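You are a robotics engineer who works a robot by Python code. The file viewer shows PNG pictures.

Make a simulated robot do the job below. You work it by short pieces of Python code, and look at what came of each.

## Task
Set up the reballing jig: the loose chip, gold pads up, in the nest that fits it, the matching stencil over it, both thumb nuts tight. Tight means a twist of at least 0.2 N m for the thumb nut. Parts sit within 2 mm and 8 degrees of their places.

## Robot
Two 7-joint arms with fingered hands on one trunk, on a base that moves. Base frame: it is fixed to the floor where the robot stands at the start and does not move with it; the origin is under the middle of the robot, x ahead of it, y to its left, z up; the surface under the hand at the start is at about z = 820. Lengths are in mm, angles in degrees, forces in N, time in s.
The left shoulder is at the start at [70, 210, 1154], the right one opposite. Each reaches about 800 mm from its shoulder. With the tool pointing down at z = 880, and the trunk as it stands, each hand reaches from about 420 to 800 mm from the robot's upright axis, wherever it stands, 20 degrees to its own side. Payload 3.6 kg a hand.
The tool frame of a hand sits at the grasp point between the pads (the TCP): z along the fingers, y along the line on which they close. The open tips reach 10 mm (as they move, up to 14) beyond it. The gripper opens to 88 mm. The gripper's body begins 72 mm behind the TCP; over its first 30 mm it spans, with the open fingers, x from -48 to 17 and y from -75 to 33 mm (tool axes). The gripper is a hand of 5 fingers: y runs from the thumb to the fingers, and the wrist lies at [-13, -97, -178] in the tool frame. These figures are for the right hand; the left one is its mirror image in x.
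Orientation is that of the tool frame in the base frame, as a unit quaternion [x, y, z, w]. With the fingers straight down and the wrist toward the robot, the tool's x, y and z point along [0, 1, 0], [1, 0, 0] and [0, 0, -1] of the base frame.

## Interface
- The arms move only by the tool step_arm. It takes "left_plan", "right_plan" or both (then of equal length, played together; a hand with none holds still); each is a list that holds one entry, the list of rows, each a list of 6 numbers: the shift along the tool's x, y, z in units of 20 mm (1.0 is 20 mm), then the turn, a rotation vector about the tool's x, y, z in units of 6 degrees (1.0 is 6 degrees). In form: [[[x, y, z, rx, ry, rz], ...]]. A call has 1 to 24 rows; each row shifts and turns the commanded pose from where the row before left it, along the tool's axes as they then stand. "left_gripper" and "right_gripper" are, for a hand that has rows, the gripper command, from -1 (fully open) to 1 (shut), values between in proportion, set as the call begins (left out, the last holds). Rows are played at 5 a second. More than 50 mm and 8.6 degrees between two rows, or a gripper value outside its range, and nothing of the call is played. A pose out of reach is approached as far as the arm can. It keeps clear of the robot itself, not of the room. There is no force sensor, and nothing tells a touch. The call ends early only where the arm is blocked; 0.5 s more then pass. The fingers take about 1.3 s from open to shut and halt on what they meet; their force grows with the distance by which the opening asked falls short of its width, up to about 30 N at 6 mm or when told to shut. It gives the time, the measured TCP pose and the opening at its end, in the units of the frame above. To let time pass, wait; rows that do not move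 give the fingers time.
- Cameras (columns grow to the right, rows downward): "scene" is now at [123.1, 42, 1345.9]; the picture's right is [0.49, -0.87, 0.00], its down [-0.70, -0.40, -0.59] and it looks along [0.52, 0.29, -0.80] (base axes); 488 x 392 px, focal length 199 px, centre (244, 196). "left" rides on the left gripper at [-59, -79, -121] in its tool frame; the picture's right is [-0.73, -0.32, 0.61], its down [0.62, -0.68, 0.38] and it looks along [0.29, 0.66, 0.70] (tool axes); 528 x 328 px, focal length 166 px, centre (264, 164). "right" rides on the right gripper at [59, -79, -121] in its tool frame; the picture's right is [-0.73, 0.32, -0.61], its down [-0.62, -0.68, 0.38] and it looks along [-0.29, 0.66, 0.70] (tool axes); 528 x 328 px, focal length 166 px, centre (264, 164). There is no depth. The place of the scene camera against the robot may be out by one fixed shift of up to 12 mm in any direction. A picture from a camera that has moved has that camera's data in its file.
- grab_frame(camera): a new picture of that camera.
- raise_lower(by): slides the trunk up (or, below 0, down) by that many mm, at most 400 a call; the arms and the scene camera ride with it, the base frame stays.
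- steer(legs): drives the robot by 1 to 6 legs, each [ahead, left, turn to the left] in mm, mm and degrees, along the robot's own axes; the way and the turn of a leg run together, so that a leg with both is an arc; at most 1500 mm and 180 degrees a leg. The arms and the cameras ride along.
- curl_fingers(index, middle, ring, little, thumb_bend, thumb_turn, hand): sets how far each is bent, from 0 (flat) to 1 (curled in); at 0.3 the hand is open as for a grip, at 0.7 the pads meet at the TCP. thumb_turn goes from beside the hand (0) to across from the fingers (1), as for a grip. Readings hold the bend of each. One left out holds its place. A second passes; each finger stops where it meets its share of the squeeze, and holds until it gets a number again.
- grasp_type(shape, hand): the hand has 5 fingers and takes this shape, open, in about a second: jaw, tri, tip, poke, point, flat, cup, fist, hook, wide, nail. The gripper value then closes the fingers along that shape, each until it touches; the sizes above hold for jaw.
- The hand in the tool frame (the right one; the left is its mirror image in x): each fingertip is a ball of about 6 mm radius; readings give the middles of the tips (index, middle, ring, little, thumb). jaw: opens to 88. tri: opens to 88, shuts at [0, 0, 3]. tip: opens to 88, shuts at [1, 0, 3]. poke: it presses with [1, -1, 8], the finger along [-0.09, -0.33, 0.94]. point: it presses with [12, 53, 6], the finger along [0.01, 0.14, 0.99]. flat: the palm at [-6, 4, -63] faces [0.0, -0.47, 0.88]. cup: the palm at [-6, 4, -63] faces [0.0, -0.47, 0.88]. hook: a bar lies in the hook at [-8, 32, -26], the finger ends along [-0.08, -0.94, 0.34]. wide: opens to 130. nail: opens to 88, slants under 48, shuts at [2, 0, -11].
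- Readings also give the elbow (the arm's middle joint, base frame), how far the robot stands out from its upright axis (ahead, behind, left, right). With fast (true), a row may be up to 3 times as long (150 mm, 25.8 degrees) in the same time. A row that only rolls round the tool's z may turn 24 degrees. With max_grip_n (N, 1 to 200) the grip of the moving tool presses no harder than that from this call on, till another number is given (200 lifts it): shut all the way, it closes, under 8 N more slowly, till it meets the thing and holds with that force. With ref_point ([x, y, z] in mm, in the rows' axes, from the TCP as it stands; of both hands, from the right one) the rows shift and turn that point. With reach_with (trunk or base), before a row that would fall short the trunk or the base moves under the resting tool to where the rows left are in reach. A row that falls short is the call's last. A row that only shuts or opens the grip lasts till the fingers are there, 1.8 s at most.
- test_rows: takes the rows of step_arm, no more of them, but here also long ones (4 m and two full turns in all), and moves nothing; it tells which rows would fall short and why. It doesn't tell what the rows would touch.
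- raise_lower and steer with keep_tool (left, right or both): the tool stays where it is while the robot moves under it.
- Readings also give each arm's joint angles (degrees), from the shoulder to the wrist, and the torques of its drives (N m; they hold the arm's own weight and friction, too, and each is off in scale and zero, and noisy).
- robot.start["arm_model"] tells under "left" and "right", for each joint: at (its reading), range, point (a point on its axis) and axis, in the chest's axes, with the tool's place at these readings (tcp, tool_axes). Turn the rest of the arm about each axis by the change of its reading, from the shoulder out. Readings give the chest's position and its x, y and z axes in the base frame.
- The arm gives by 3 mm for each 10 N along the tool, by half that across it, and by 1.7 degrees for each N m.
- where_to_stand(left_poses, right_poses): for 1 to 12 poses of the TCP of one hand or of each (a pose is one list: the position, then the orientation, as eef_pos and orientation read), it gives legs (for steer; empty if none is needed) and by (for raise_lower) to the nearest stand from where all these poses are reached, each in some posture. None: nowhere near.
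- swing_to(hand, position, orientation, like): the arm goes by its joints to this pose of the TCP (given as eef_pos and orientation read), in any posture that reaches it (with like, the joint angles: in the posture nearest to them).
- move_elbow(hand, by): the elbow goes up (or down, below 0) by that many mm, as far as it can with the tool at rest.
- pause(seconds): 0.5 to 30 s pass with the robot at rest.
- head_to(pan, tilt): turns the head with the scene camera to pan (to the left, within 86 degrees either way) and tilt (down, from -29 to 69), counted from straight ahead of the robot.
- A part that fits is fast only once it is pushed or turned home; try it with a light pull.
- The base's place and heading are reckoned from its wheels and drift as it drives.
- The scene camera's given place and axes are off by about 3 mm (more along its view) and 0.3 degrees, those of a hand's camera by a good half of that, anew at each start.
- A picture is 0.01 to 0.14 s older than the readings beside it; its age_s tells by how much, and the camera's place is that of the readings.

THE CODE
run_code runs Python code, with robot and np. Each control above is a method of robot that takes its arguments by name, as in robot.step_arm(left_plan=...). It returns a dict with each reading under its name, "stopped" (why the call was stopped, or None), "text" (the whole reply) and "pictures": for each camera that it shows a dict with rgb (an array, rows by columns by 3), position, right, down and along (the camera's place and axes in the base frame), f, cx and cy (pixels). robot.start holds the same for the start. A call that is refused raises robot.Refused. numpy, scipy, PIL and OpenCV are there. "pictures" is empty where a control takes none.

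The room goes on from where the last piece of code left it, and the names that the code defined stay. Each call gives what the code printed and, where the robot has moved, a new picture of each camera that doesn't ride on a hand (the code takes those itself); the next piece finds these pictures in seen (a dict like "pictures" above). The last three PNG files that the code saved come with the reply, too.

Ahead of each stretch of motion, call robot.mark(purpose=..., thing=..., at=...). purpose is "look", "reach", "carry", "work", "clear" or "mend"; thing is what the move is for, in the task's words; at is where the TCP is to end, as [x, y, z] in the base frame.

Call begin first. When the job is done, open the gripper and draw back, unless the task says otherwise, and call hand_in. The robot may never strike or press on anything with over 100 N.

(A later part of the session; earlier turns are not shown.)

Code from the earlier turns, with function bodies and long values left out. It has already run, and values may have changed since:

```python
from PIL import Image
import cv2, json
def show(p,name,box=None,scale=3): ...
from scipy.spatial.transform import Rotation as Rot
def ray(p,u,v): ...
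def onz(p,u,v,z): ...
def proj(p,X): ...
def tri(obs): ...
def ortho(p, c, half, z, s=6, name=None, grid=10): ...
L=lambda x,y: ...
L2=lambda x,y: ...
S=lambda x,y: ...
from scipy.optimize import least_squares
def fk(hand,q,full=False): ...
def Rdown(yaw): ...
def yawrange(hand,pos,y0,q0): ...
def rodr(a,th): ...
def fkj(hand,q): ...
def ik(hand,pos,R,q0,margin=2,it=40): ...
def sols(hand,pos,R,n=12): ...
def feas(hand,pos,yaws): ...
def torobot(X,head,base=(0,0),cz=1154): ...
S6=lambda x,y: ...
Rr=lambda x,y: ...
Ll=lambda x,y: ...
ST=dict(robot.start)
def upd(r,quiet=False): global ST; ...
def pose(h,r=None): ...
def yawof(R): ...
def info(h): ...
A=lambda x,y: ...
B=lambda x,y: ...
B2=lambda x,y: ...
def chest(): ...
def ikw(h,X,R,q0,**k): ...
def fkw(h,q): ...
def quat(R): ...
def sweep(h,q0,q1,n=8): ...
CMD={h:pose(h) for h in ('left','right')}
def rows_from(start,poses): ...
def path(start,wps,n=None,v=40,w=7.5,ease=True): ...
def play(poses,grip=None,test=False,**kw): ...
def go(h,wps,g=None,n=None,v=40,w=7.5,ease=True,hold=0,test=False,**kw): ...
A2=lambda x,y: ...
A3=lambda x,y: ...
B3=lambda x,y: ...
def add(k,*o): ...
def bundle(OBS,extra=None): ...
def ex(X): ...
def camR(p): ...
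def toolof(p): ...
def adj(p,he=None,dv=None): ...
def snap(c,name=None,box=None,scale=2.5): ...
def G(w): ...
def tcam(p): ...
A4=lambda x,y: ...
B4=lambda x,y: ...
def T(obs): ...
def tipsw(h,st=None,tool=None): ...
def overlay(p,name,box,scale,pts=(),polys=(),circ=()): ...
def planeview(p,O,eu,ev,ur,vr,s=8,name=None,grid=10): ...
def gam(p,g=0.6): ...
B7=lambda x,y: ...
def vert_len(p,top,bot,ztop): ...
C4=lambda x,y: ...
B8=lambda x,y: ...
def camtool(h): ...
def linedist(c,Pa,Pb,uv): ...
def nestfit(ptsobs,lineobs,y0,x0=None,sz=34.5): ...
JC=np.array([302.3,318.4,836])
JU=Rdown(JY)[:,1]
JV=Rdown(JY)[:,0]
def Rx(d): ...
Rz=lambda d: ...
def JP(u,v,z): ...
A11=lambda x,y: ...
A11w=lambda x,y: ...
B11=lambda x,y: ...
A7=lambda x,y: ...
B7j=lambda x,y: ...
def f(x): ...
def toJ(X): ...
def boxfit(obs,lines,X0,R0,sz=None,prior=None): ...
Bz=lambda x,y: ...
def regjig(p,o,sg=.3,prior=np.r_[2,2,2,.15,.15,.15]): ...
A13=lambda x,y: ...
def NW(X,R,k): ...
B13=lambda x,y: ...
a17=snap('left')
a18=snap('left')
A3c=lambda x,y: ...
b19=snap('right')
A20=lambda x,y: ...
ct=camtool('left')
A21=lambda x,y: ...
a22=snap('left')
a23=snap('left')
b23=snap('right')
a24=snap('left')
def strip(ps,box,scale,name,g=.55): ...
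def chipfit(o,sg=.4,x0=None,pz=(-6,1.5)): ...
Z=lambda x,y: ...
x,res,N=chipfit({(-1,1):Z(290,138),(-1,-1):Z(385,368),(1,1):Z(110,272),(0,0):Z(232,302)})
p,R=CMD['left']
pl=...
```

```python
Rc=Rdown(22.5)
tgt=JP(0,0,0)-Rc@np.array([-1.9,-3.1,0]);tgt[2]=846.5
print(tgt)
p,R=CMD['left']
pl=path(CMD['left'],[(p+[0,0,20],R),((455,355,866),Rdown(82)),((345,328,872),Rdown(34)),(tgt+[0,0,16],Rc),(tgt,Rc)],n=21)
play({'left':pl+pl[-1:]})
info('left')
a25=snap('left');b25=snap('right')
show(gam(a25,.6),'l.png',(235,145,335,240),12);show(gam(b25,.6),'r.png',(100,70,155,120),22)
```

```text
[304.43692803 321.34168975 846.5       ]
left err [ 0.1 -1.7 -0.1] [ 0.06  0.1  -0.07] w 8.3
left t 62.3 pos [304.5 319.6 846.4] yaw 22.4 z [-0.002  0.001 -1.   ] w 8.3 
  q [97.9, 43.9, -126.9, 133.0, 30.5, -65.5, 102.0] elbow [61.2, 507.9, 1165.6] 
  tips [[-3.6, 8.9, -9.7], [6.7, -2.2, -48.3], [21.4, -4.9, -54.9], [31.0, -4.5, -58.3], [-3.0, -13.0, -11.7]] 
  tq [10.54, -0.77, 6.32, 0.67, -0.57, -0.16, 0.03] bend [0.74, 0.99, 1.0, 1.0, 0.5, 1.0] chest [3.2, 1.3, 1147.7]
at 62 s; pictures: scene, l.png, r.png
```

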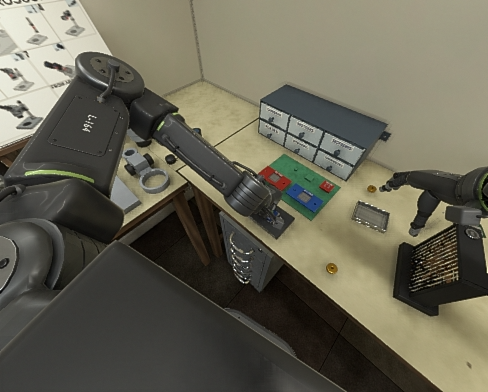

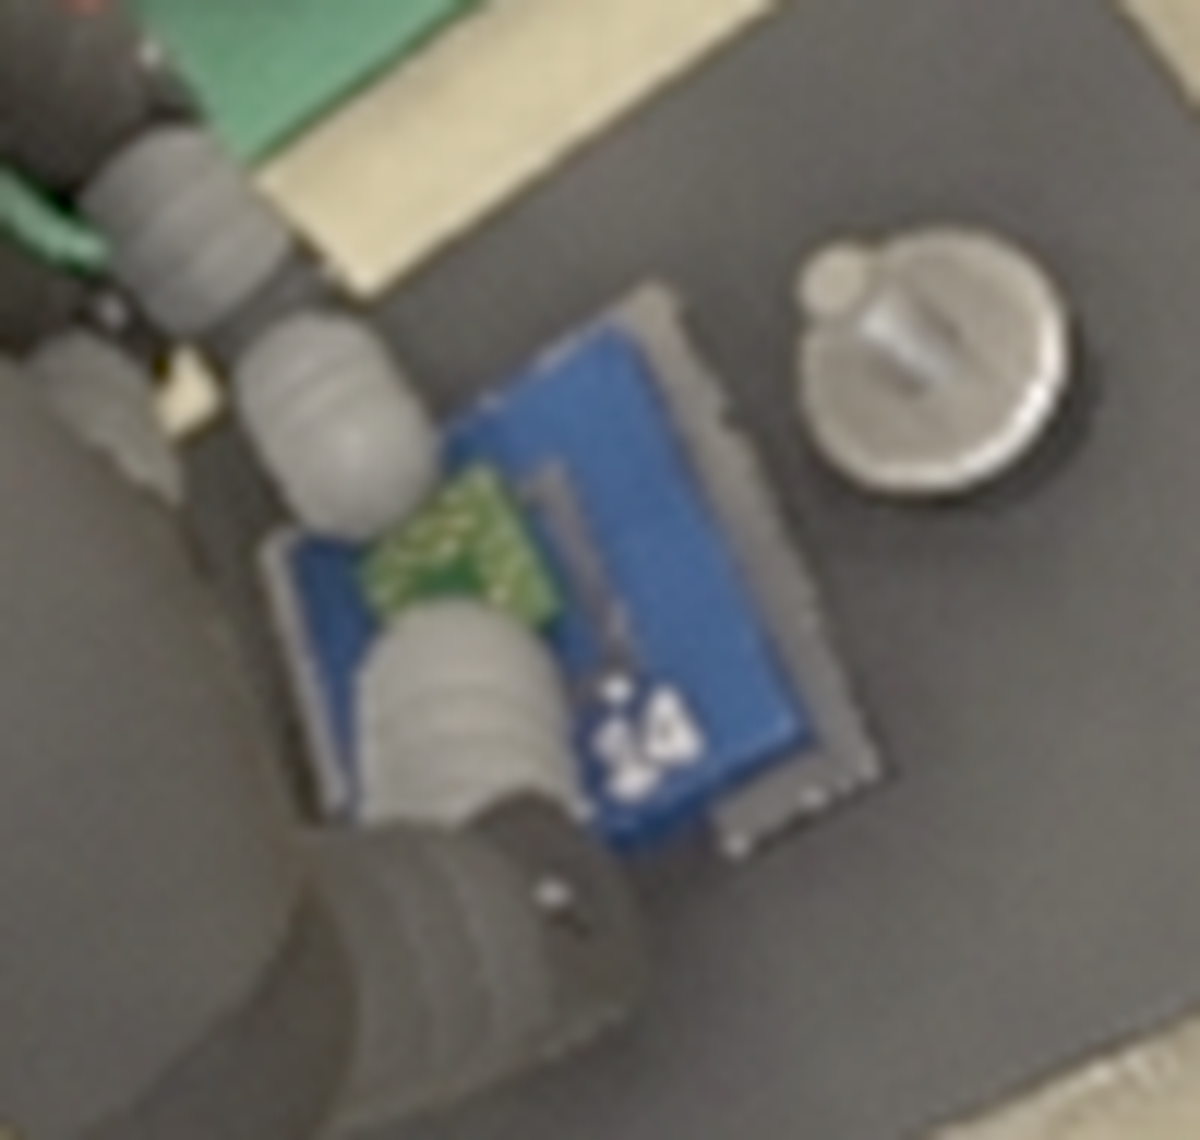

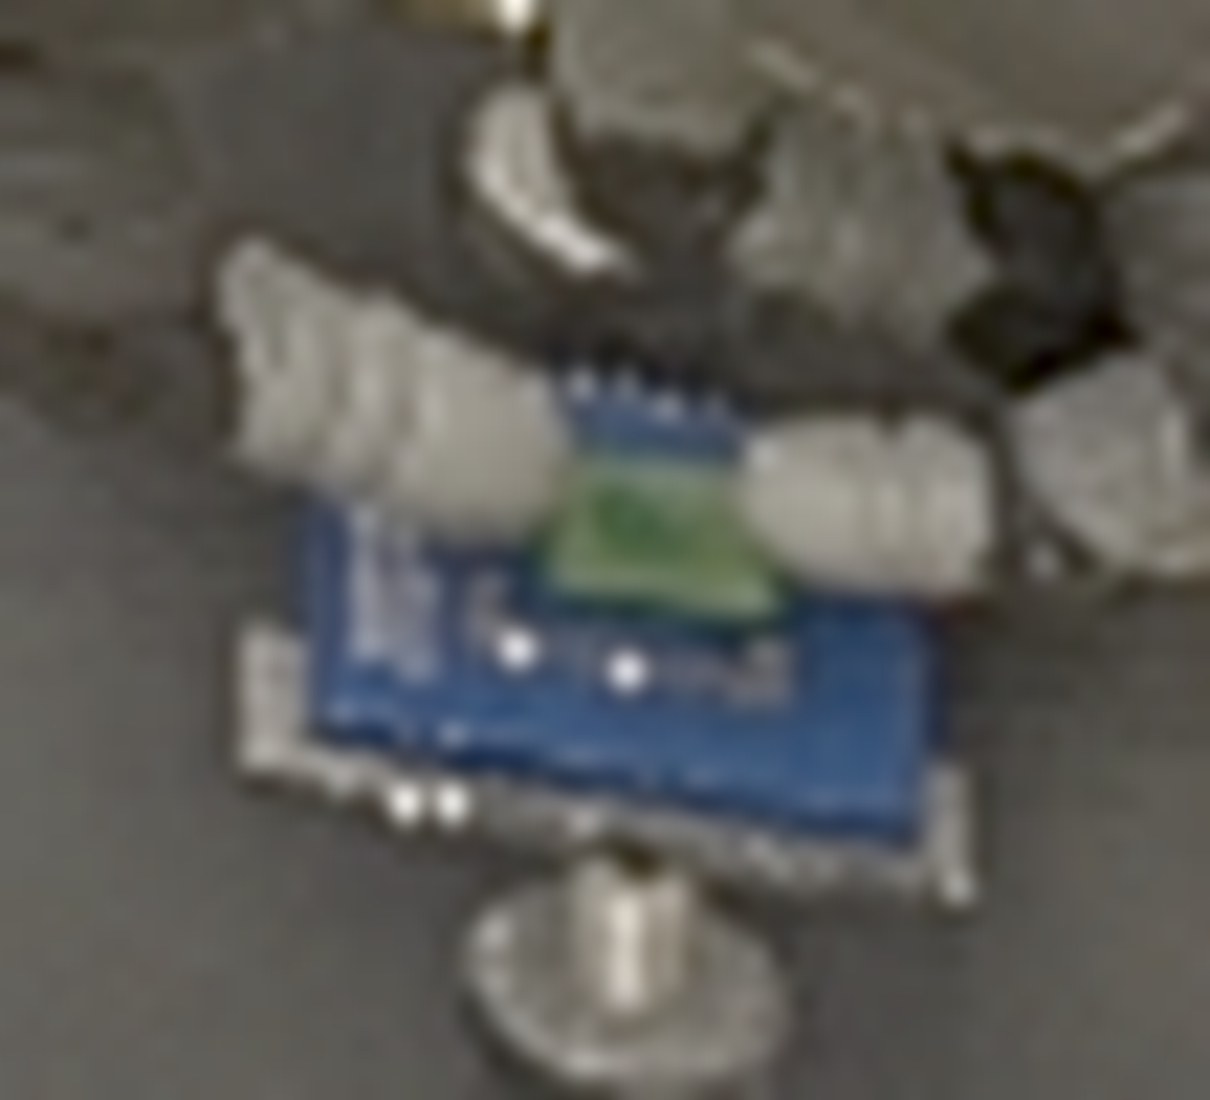

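```python
def rect(p,c,z,half=(25,25),s=16,g=.6,cen=(0,0),grid=5):
    us=cen[0]+half[0]-(np.arange(int(2*half[0]*s))+.5)/s;vs=cen[1]+half[1]-(np.arange(int(2*half[1]*s))+.5)/s
    U,V=np.meshgrid(us,vs,indexing='ij')
    uv=proj(c,JC+U[...,None]*JU+V[...,None]*JV+np.array([0,0,z]))-.5
    im=np.ascontiguousarray(cv2.remap(gam(p,g)['rgb'],uv[...,0].astype(np.float32),uv[...,1].astype(np.float32),cv2.INTER_LANCZOS4))
    ov=im.copy()
    for u in np.arange(np.ceil((cen[0]-half[0])/grid)*grid,cen[0]+half[0],grid):
        q=int(round((cen[0]+half[0]-u)*s));cv2.line(ov,(0,q),(im.shape[1],q),(255,255,0),1);cv2.putText(im,str(int(u)),(2,q-2),0,.45,(255,255,0),1)
    for v in np.arange(np.ceil((cen[1]-half[1])/grid)*grid,cen[1]+half[1],grid):
        q=int(round((cen[1]+half[1]-v)*s));cv2.line(ov,(q,0),(q,im.shape[0]),(255,255,0),1);cv2.putText(im,str(int(v)),(q+2,14),0,.45,(255,255,0),1)
    return cv2.addWeighted(im,.75,ov,.25,0)
A18=lambda x,y:(235+x/12,140+y/12)
c18,_,_=regjig(a18,{'o fr':A18(641,381),'o nr':A18(902,840),'o fl':A18(254,682),'e nr':A18(752,918),'st r':A18(820,375),'co r':A18(916,443)})
c17,_,_=regjig(a17,{'o fr':A18(592,330),'o nr':A18(850,768),'o fl':A18(232,635),'e fl':A18(342,562),'e fr':A18(508,432),'st r':A18(768,300),'co r':A18(860,381)})
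A25=lambda x,y:(235+x/12,145+y/12)
c25,X25,R25=regjig(a25,{'o fr':A25(660,278),'o nr':A25(885,772),'o fl':A25(255,548),'e nr':A25(728,832),'st r':A25(836,282),'co r':A25(935,360)})
Image.fromarray(np.concatenate([rect(a18,c18,7,(24,24),14),rect(a25,c25,7,(24,24),14)],1)).save('o1.png')
B25=lambda x,y:(100+x/22,70+y/22)
cb25,_,_=regjig(b25,{'c nr':B25(268,752),'c fr':B25(952,875),'e nr':B25(272,622),'e fr':B25(945,765),'co r':B25(627,975)},prior=np.r_[1.5,1.5,.5,.1,.1,.1])
B19=lambda x,y:(90+x/16,66+y/16)
cb19,_,_=regjig(b19,{'c nr':B19(353,608),'c fr':B19(848,698),'e nr':B19(355,515),'e fr':B19(843,620),'co r':B19(613,778),'co l':B19(612,192),'c nl':B19(365,302),'e nl':B19(362,388),'e fl':B19(840,485),'p fl':B19(1037,220)},prior=np.r_[1.5,1.5,.5,.1,.1,.1])
Image.fromarray(np.concatenate([rect(b19,cb19,7,(24,24),14),rect(b25,cb25,7,(24,24),14)],1)).save('o2.png')
```

```text
dv [ 0.78  0.04  0.09 -0.05  0.06  0.09] res [-0.2  0.5  0.2  0.1  0.8  0.2 -0.6  0.1  0.3 -0.5 -0.4 -0.4]
dv [ 1.06 -0.48 -1.14  0.02  0.01  0.02] res [ 0.5  0.2  0.1 -0.1  0.  -0.4  0.  -0.  -1.4  0.8  0.1  0.1 -0.1 -0.5]
dv [ 0.28  0.22 -0.4  -0.01  0.   -0.  ] res [-0.1 -0.1  0.3 -0.   0.3  0.1 -0.8  0.2  0.4  0.1 -0.4 -0.2]
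dv [-0.7   0.79 -0.05  0.01 -0.    0.01] res [ 0.2 -0.  -0.3 -0.2  0.2  0.3 -0.2 -0.3  0.   0.1]
dv [-0.34  1.55  0.01  0.02  0.    0.03] res [ 0.2  0.2 -0.1 -0.   0.2  0.4 -0.  -0.3  0.2 -0.2 -0.1  0.2 -0.1 -0.1
 -0.  -0.3 -0.2  0.2 -0.1 -0.1]
at 62 s; pictures: o1.png, o2.png
```

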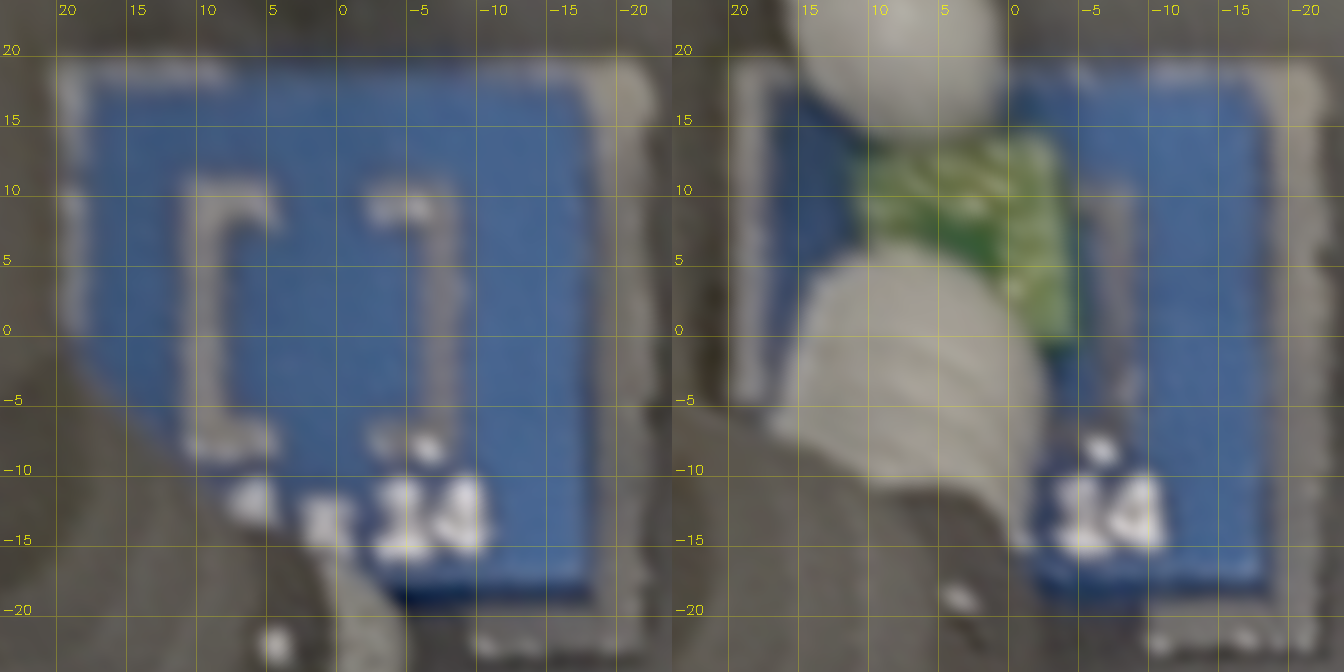

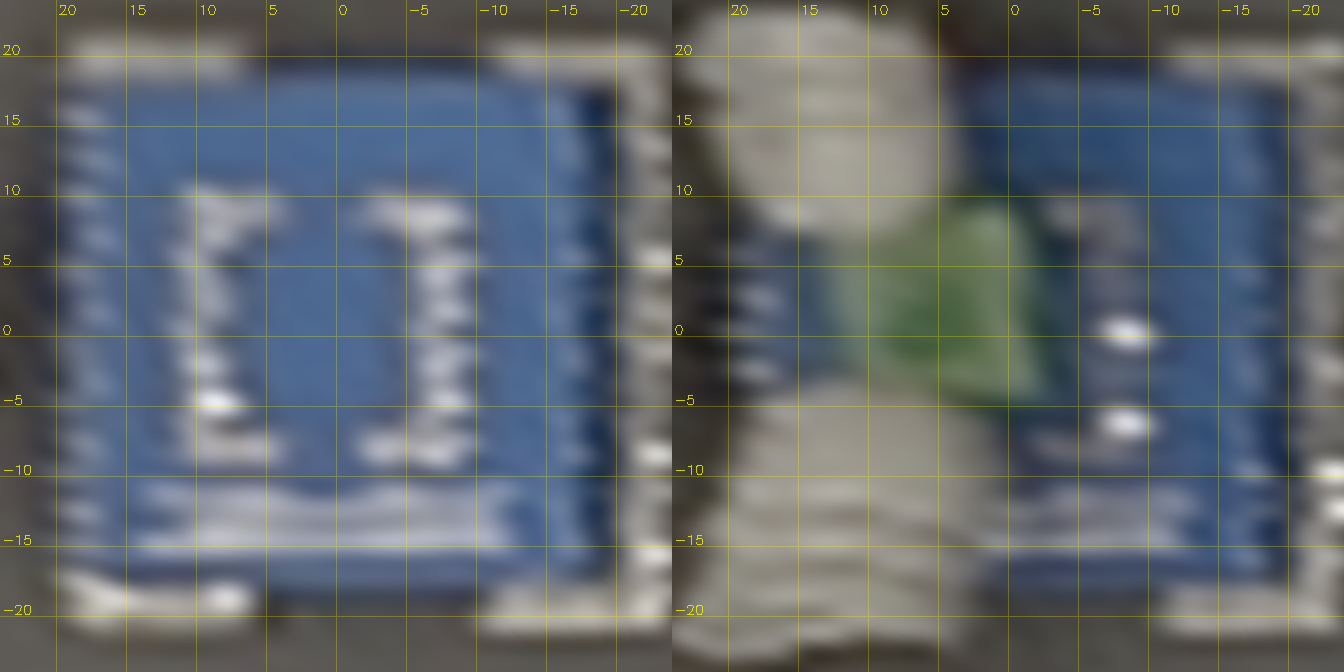

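```python
def rayuv(c,u,v,z=7):
    return (c,*proj(c,JP(u,v,z)))
for nm,o in {'chip fr':[(c25,*A25(488,463)),(cb25,*B25(785,610))],'chip nr':[(c25,*A25(566,613)),(cb25,*B25(545,590))],
   'chip c':[rayuv(c25,6.8,3.3),rayuv(cb25,2.4,5.4)],'pocket c':[rayuv(c18,1.15,1.0),rayuv(cb19,0.6,0.9)],'wall fr':[rayuv(c25,9.6,-7.8),rayuv(cb25,8.8,-7.6)]}.items():
    X,e=tri(o);print(nm,toJ(X).round(2),e,(R25.T@(X-X25)).round(2))
print(toJ(X25),X25-CMD['left'][0])
Image.fromarray(rect(a25,c25,14.3,(14,14),36,cen=(2,0),grid=2)).save('o1.png')
```

```text
chip fr [ 9.12 -6.46 14.56] [array([-0.41, -0.07]), array([-0.12,  0.19])] [-9.65  3.33 -5.13]
chip nr [-4.72 -8.25 13.92] [array([0.07, 0.02]), array([ 0.03, -0.02])] [-10.11 -10.61  -4.47]
chip c [ 2.2  -0.71 14.33] [array([0.21, 0.04]), array([ 0.06, -0.08])] [-3.27 -3.01 -4.87]
pocket c [0.65 0.57 7.59] [array([0.2 , 0.04]), array([ 0.05, -0.07])] [-1.87 -4.42  1.88]
wall fr [ 8.8  -8.39  8.11] [array([0.13, 0.03]), array([ 0.05, -0.05])] [-11.56   2.83   1.32]
[4.87525733 2.84026651 9.47009684] [ 1.69489018  1.19985791 -1.02990316]
at 62 s; pictures: o1.png
```

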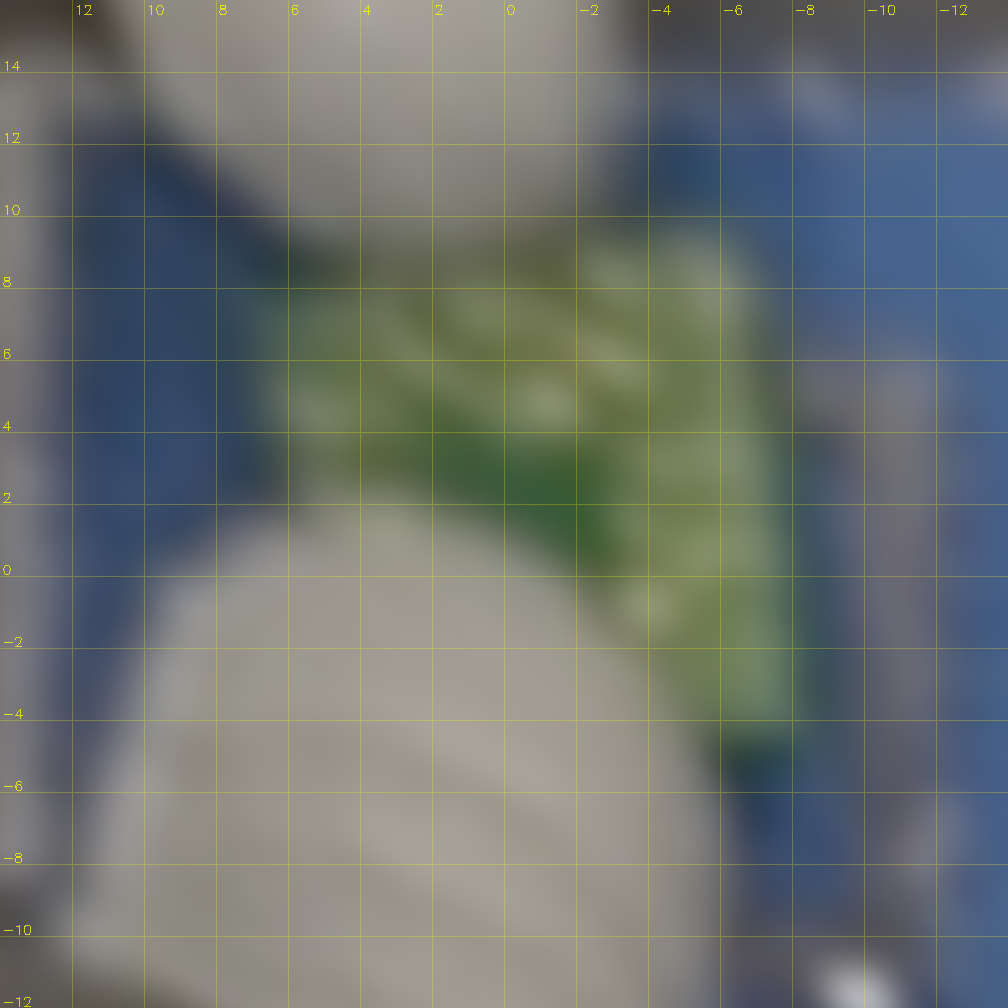

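```python
def nudge(h,du,dvv,dz,dyaw=0,about=(0,0,0),n=3,hold=1,first=0.0,**kw):
    p,R=CMD[h];C=p+R@np.array(about,float);R2=Rz(dyaw)@R
    q=C+du*JU+dvv*JV+[0,0,dz]-R2@np.array(about,float)
    wps=[(q,R2)] if not first else [(q-[0,0,dz*(1-first)],R2),(q,R2)]
    return go(h,wps,n=n,ease=False,hold=hold,**kw)
CH=(R25.T@(JP(1.65,-0.4,14.3)-X25));print(CH)
nudge('left',-1.05,0.7,-3.7,-6,CH)
info('left')
a26=snap('left');b26=snap('right')
show(gam(a26,.6),'l.png',(235,145,335,240),12);show(gam(b26,.6),'r.png',(100,70,155,120),22)
```

```text
[-2.90071034 -3.52307945 -4.83770267]
left err [-0.7 -0.5 -0.6] [-0.23 -0.12  0.08] w 7.7
left t 63.6 pos [302.9 321.  842.2] yaw 16.6 z [ 0.002 -0.004 -1.   ] w 7.7 
  q [96.0, 47.0, -125.3, 132.7, 29.1, -61.1, 94.7] elbow [45.3, 511.3, 1151.7] 
  tips [[-3.6, 8.9, -9.7], [6.7, -2.2, -48.3], [21.4, -4.9, -54.9], [31.0, -4.5, -58.3], [-2.3, -12.7, -10.6]] 
  tq [10.41, 0.07, 5.77, 1.18, -0.54, 0.01, 0.03] bend [0.74, 0.99, 1.0, 1.0, 0.5, 1.0] chest [1.8, 1.8, 1146.3]
at 64 s; pictures: scene, l.png, r.png
```

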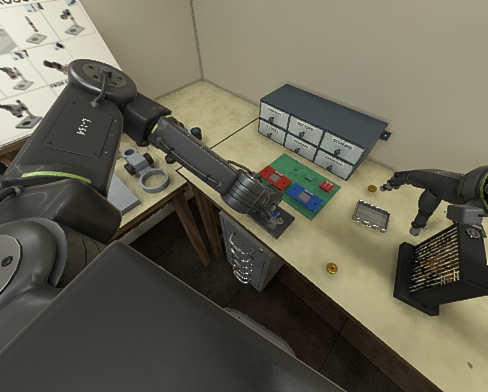

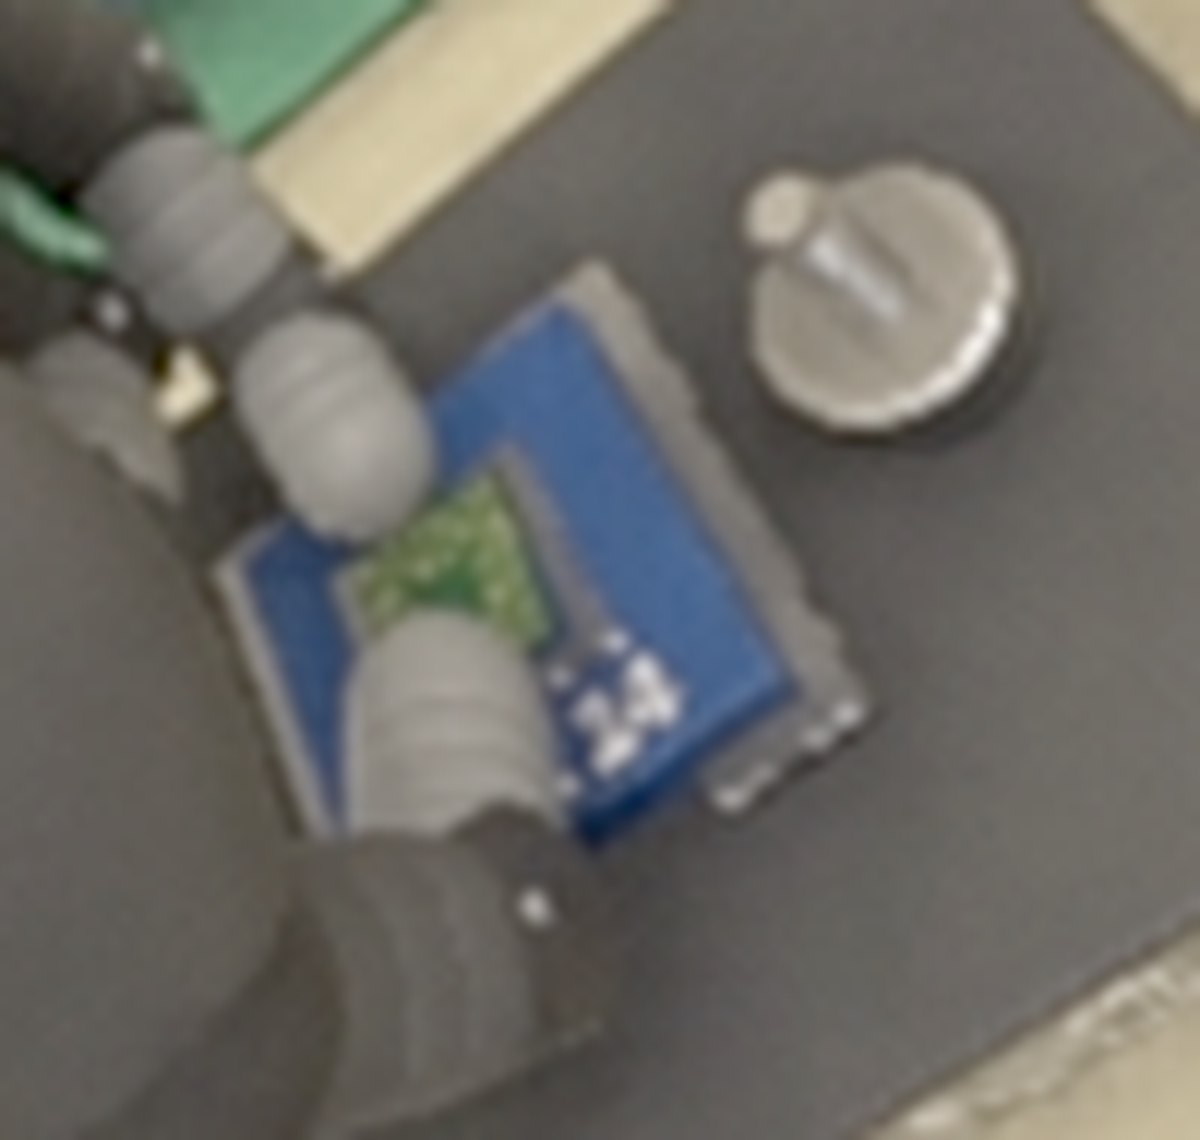

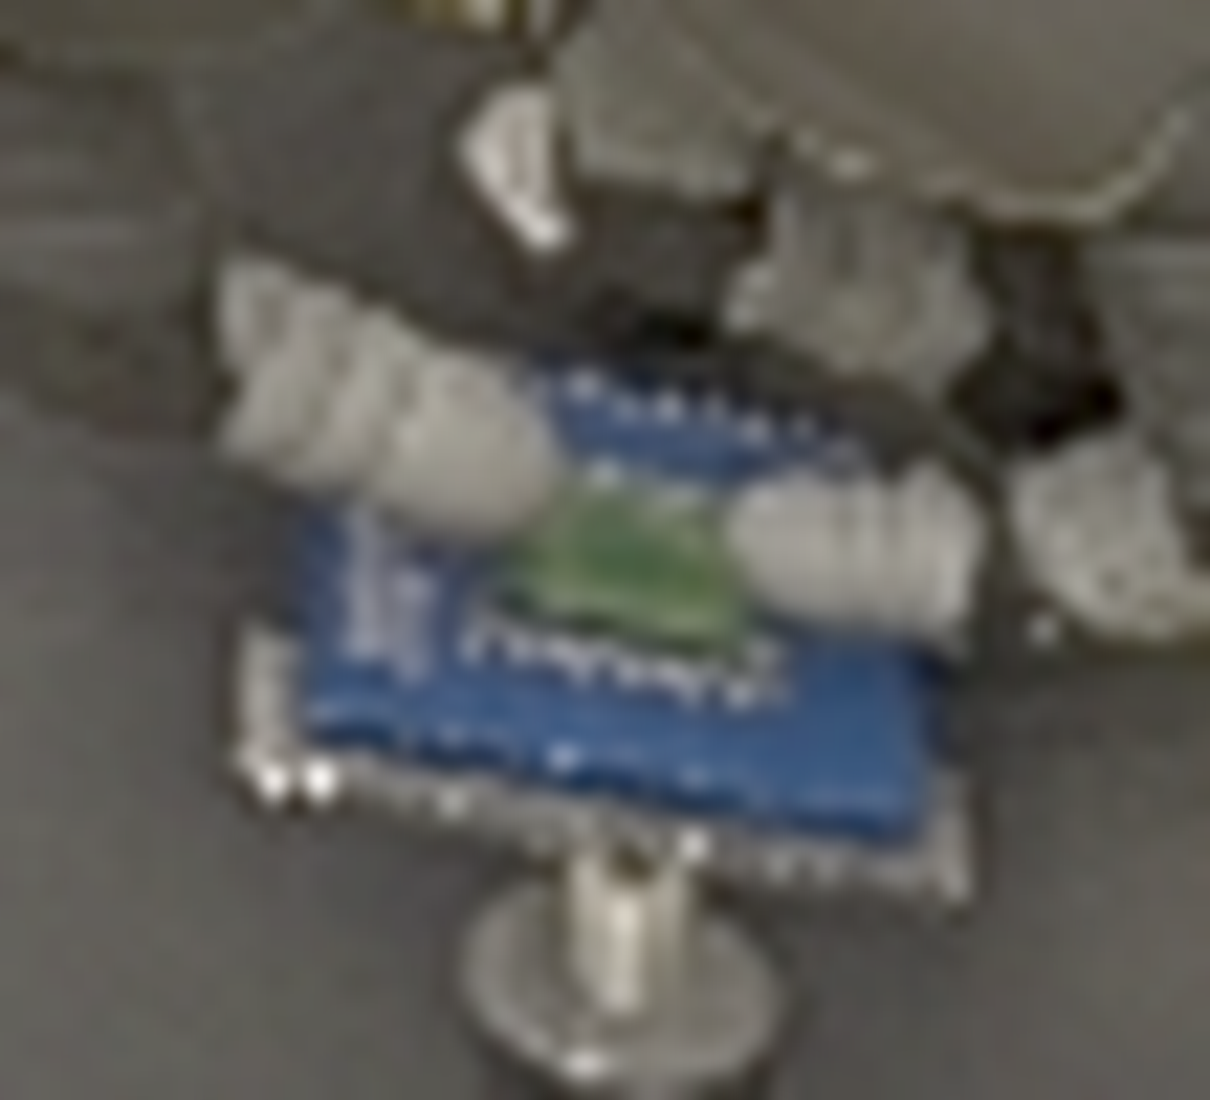

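```python
c26,X26,R26=regjig(a26,{'o fr':A25(597,250),'o nr':A25(872,712),'o fl':A25(208,572),'e nr':A25(716,783),'st r':A25(778,208),'co r':A25(883,296)})
cb26,_,_=regjig(b26,{'c nr':B25(265,753),'c fr':B25(948,878),'e nr':B25(268,622),'e fr':B25(942,768),'co r':B25(622,977)},prior=np.r_[1.5,1.5,.5,.1,.1,.1])
print(toJ(X26),X26-CMD['left'][0],toJ(X26+R26@CH))
for nm,o in {'chip fr':[(c26,*A25(489,468)),(cb26,*B25(750,650))],'chip nr':[(c26,*A25(555,635)),(cb26,*B25(515,595))]}.items():
    X,e=tri(o);print(nm,toJ(X).round(2),e)
Image.fromarray(np.concatenate([rect(a26,c26,7.8,(14,14),24,grid=2),rect(b26,cb26,7.8,(14,14),24,grid=2)],1)).save('o1.png')
strip([a24,a25,a26],(257,175,287,205),16,'l.png',.5)
```

```text
dv [ 1.43  0.4  -1.02 -0.01  0.03 -0.06] res [ 0.1  0.2  0.1 -0.3  0.4 -0.2 -0.8  0.9  0.5  0.1 -0.4 -0.5]
dv [-0.69  0.86 -0.04  0.01 -0.01  0.02] res [ 0.1 -0.  -0.3 -0.2  0.2  0.4 -0.2 -0.4  0.1  0.1]
[5.19430473 2.45166128 4.85132944] [ 2.91308943  0.80535438 -1.94867056] [ 1.63162282 -0.40822999  9.68433015]
chip fr [ 7.43 -7.43 10.74] [array([-0.36, -0.03]), array([-0.09,  0.15])]
chip nr [-6.31 -5.94  9.71] [array([-0.36, -0.05]), array([-0.1 ,  0.14])]
at 64 s; pictures: o1.png, l.png
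```

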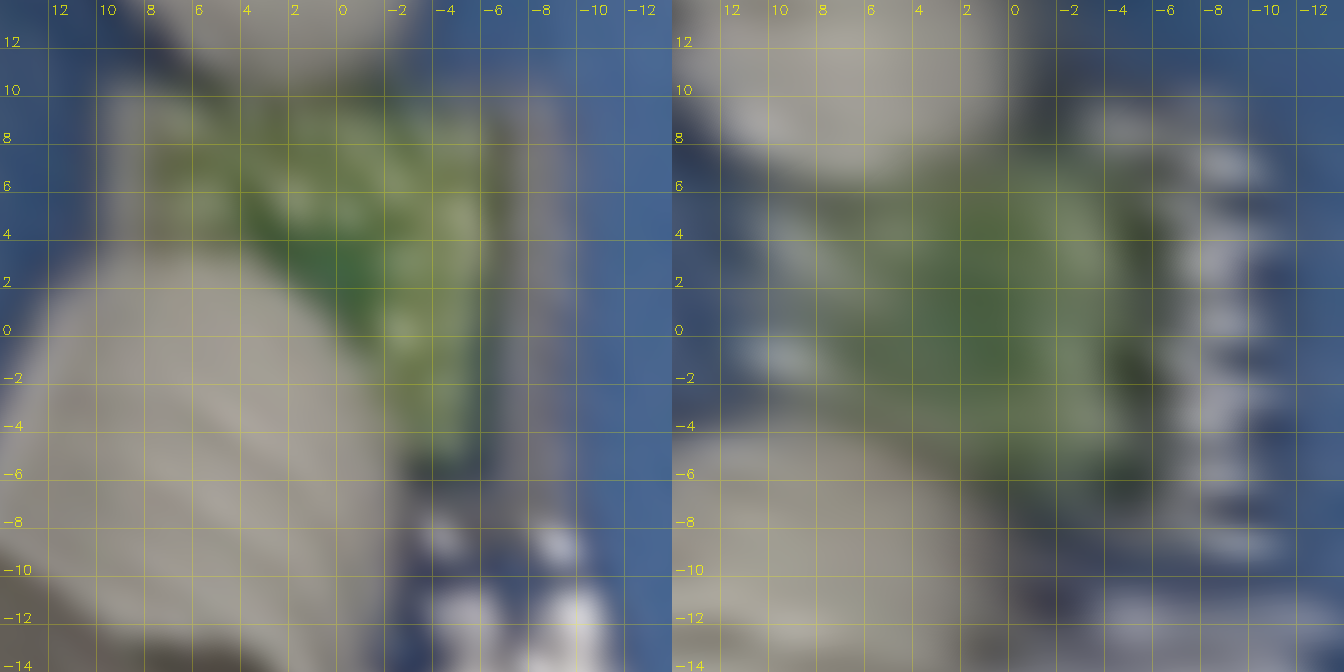

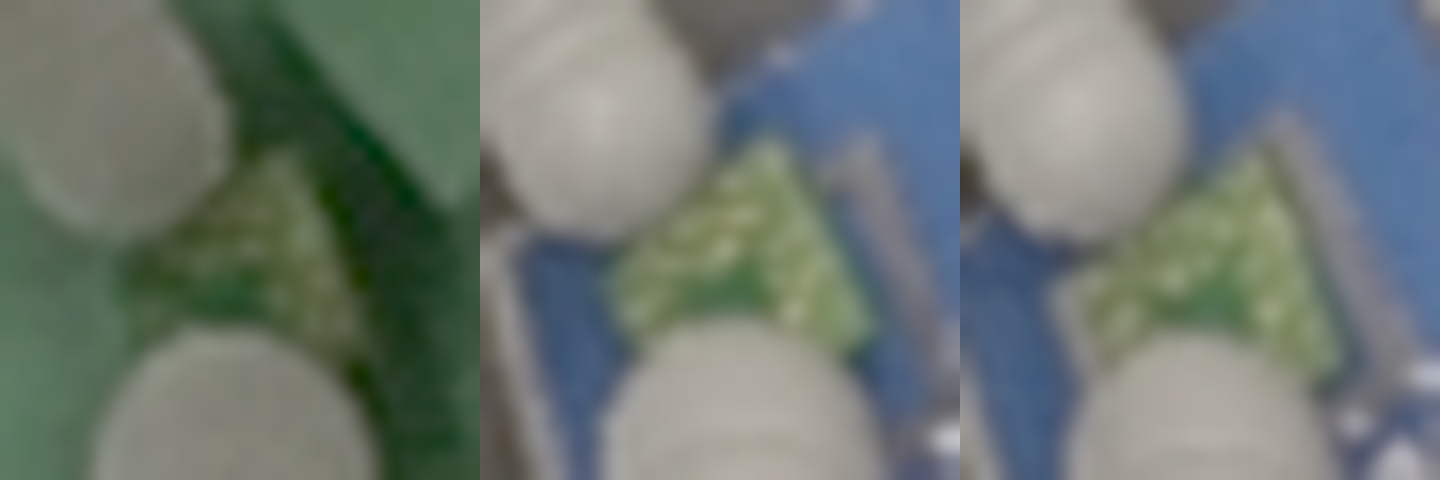

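```python
nudge('left',-0.1,0,-1.0,3.5,(-2.2,-4.2,-5),n=2)
info('left')
a27=snap('left');b27=snap('right')
show(gam(a27,.6),'l.png',(235,145,335,240),12);show(gam(b27,.6),'r.png',(100,70,155,120),22)
```

```text
left err [ 2.   0.2 -0.5] [-0.23 -0.12 -0.46] w 7.7
left t 64.4 pos [305.3 321.8 841.3] yaw 19.5 z [ 0.002 -0.004 -1.   ] w 7.7 
  q [95.1, 46.3, -124.4, 132.6, 29.4, -63.7, 97.3] elbow [48.6, 509.3, 1149.0] 
  tips [[-3.6, 8.9, -9.7], [6.7, -2.2, -48.3], [21.4, -4.9, -54.9], [31.0, -4.5, -58.3], [-2.3, -12.7, -10.6]] 
  tq [10.16, -0.72, 6.14, 1.22, -0.42, -0.11, 0.01] bend [0.74, 0.99, 1.0, 1.0, 0.5, 1.0] chest [1.8, 1.8, 1146.3]
at 65 s; pictures: scene, l.png, r.png
```

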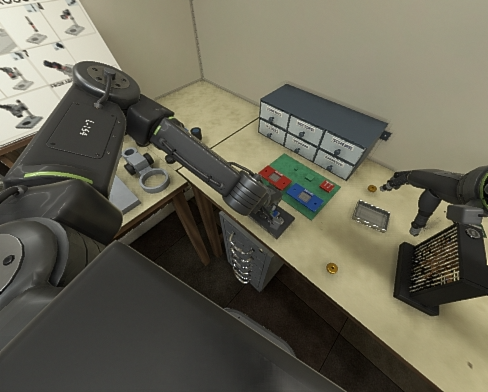

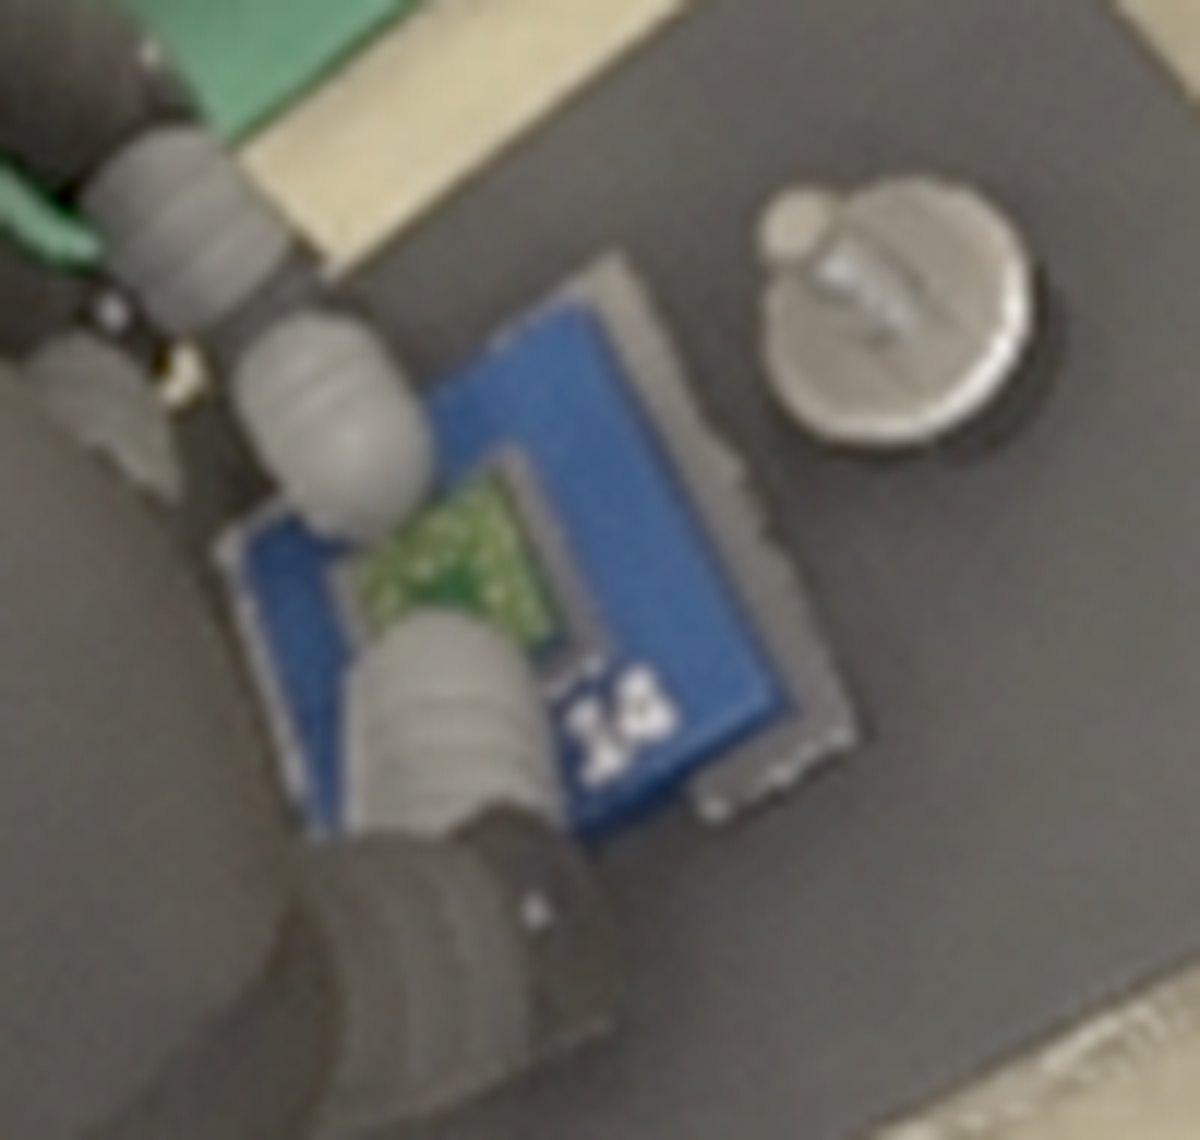

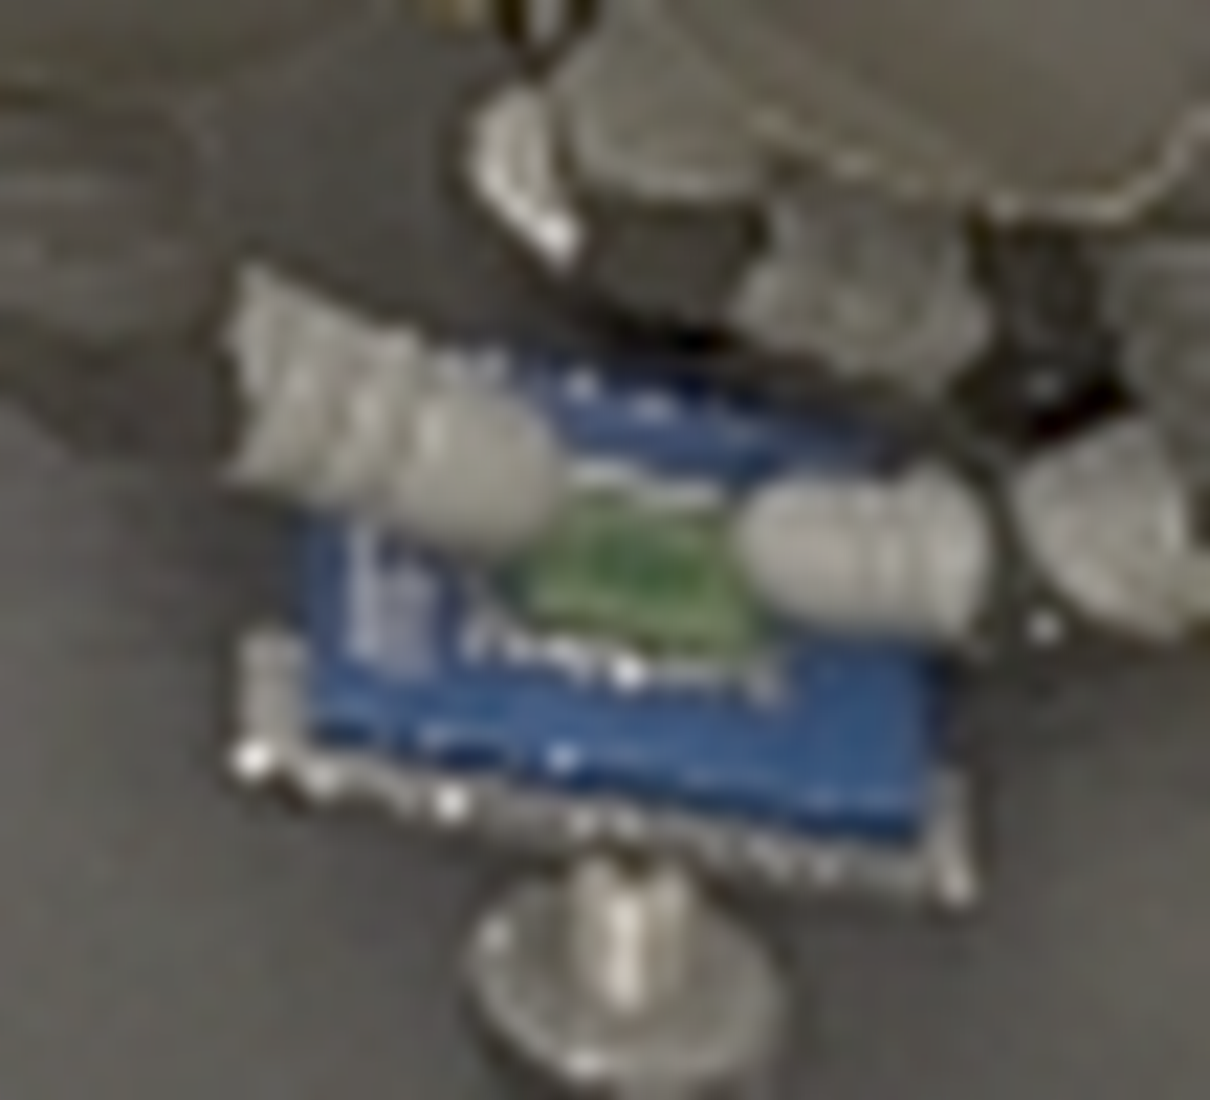

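```python
c27,X27,R27=regjig(a27,{'o fr':A25(620,250),'o nr':A25(862,735),'o fl':A25(205,548),'e nr':A25(702,800),'st r':A25(797,226),'co r':A25(896,311)})
cb27,_,_=regjig(b27,{'c nr':B25(265,753),'c fr':B25(950,878),'e nr':B25(271,625),'e fr':B25(944,768),'co r':B25(624,977)},prior=np.r_[1.5,1.5,.5,.1,.1,.1])
print(toJ(X27),X27-CMD['left'][0])
for nm,o in {'chip fr':[(c27,*A25(492,472)),(cb27,*B25(760,660))],'chip nr':[(c27,*A25(556,635)),(cb27,*B25(520,610))]}.items():
    X,e=tri(o);print(nm,toJ(X).round(2),e)
Image.fromarray(np.concatenate([rect(a27,c27,7.8,(14,14),24,grid=2),rect(b27,cb27,7.8,(14,14),24,grid=2)],1)).save('o1.png')
```

```text
dv [ 1.25 -0.72 -1.63 -0.04 -0.02  0.02] res [-0.4 -0.1  0.4 -0.3  0.9 -0.  -0.5  0.5  0.2  0.2 -0.3 -0.2]
dv [-0.59  0.99 -0.04  0.01 -0.    0.01] res [ 0.2  0.  -0.3 -0.2  0.1  0.3 -0.2 -0.3  0.1  0.1]
[5.12202932 2.97209295 4.23850387] [ 2.99538754  1.10961105 -1.56149613]
chip fr [ 8.1  -6.56  9.04] [array([-0.16, -0.03]), array([-0.04,  0.06])]
chip nr [-6.   -6.25  8.93] [array([-0.04, -0.02]), array([-0.,  0.])]
at 65 s; pictures: o1.png
```

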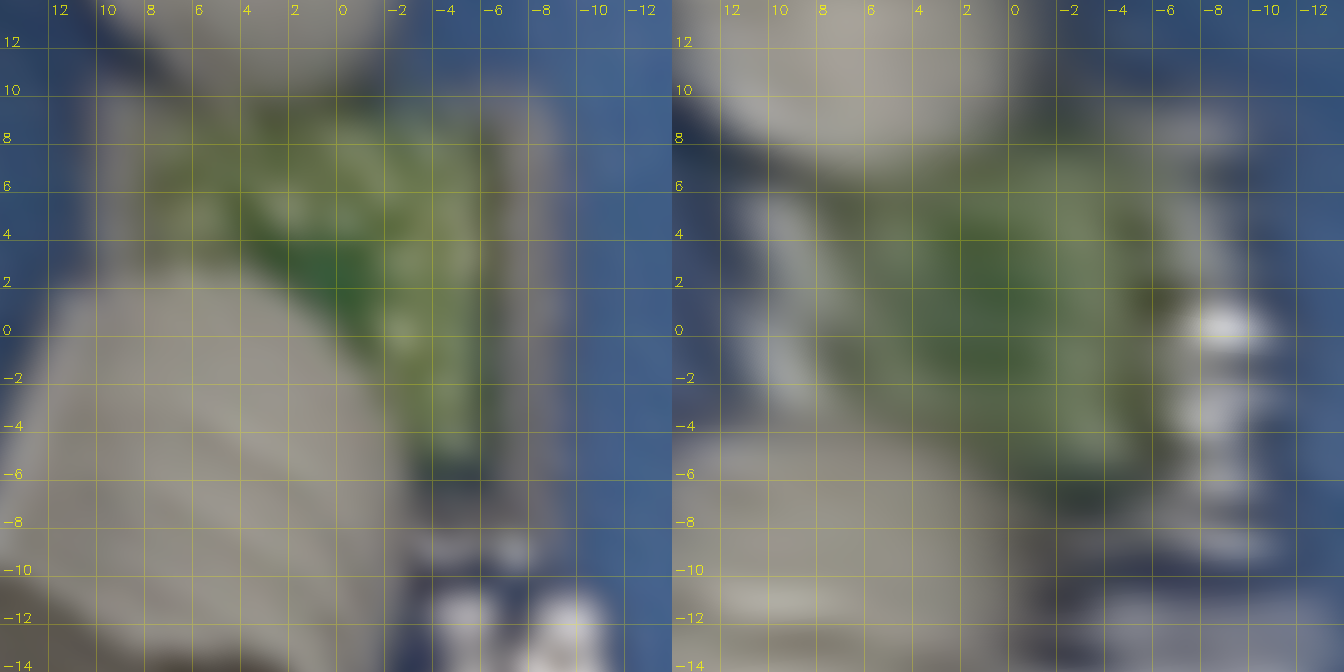

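```python
nudge('left',-0.5,0,-0.8,n=1)
a28=snap('left');print(ST['left_joint torques'])
robot.mark(purpose='clear',thing='chip',at=[303,321,860])
go('left',[CMD['left']],g=G(21),n=1,hold=1)
info('left')
a29=snap('left');b29=snap('right')
strip([a27,a28,a29],(255,173,290,208),13,'l.png',.55);show(gam(b29,.6),'r.png',(100,70,155,120),22)
```

```text
left err [ 2.1 -0.1  0.2] [-0.16 -0.03 -0.37] w 7.9
[9.95, 0.2, 5.37, 1.06, -0.42, -0.04, 0.02]
left err [ 1.9  0.  -0.2] [-0.16 -0.03 -0.37] w 21.3
left t 67.3 pos [304.8 321.5 840.8] yaw 19.6 z [ 0.    -0.003 -1.   ] w 21.3 
  q [94.9, 46.2, -124.4, 132.7, 29.2, -63.9, 97.4] elbow [48.6, 509.3, 1149.0] 
  tips [[-1.5, 17.2, -10.4], [6.7, -2.9, -40.4], [21.3, -6.1, -48.4], [30.4, -6.4, -54.0], [-2.8, -16.4, -10.9]] 
  tq [10.8, -0.16, 6.0, 0.9, -0.48, -0.07, 0.01] bend [0.71, 0.94, 0.96, 0.97, 0.5, 1.0] chest [1.7, 1.9, 1146.3]
at 67 s; pictures: scene, l.png, r.png
```

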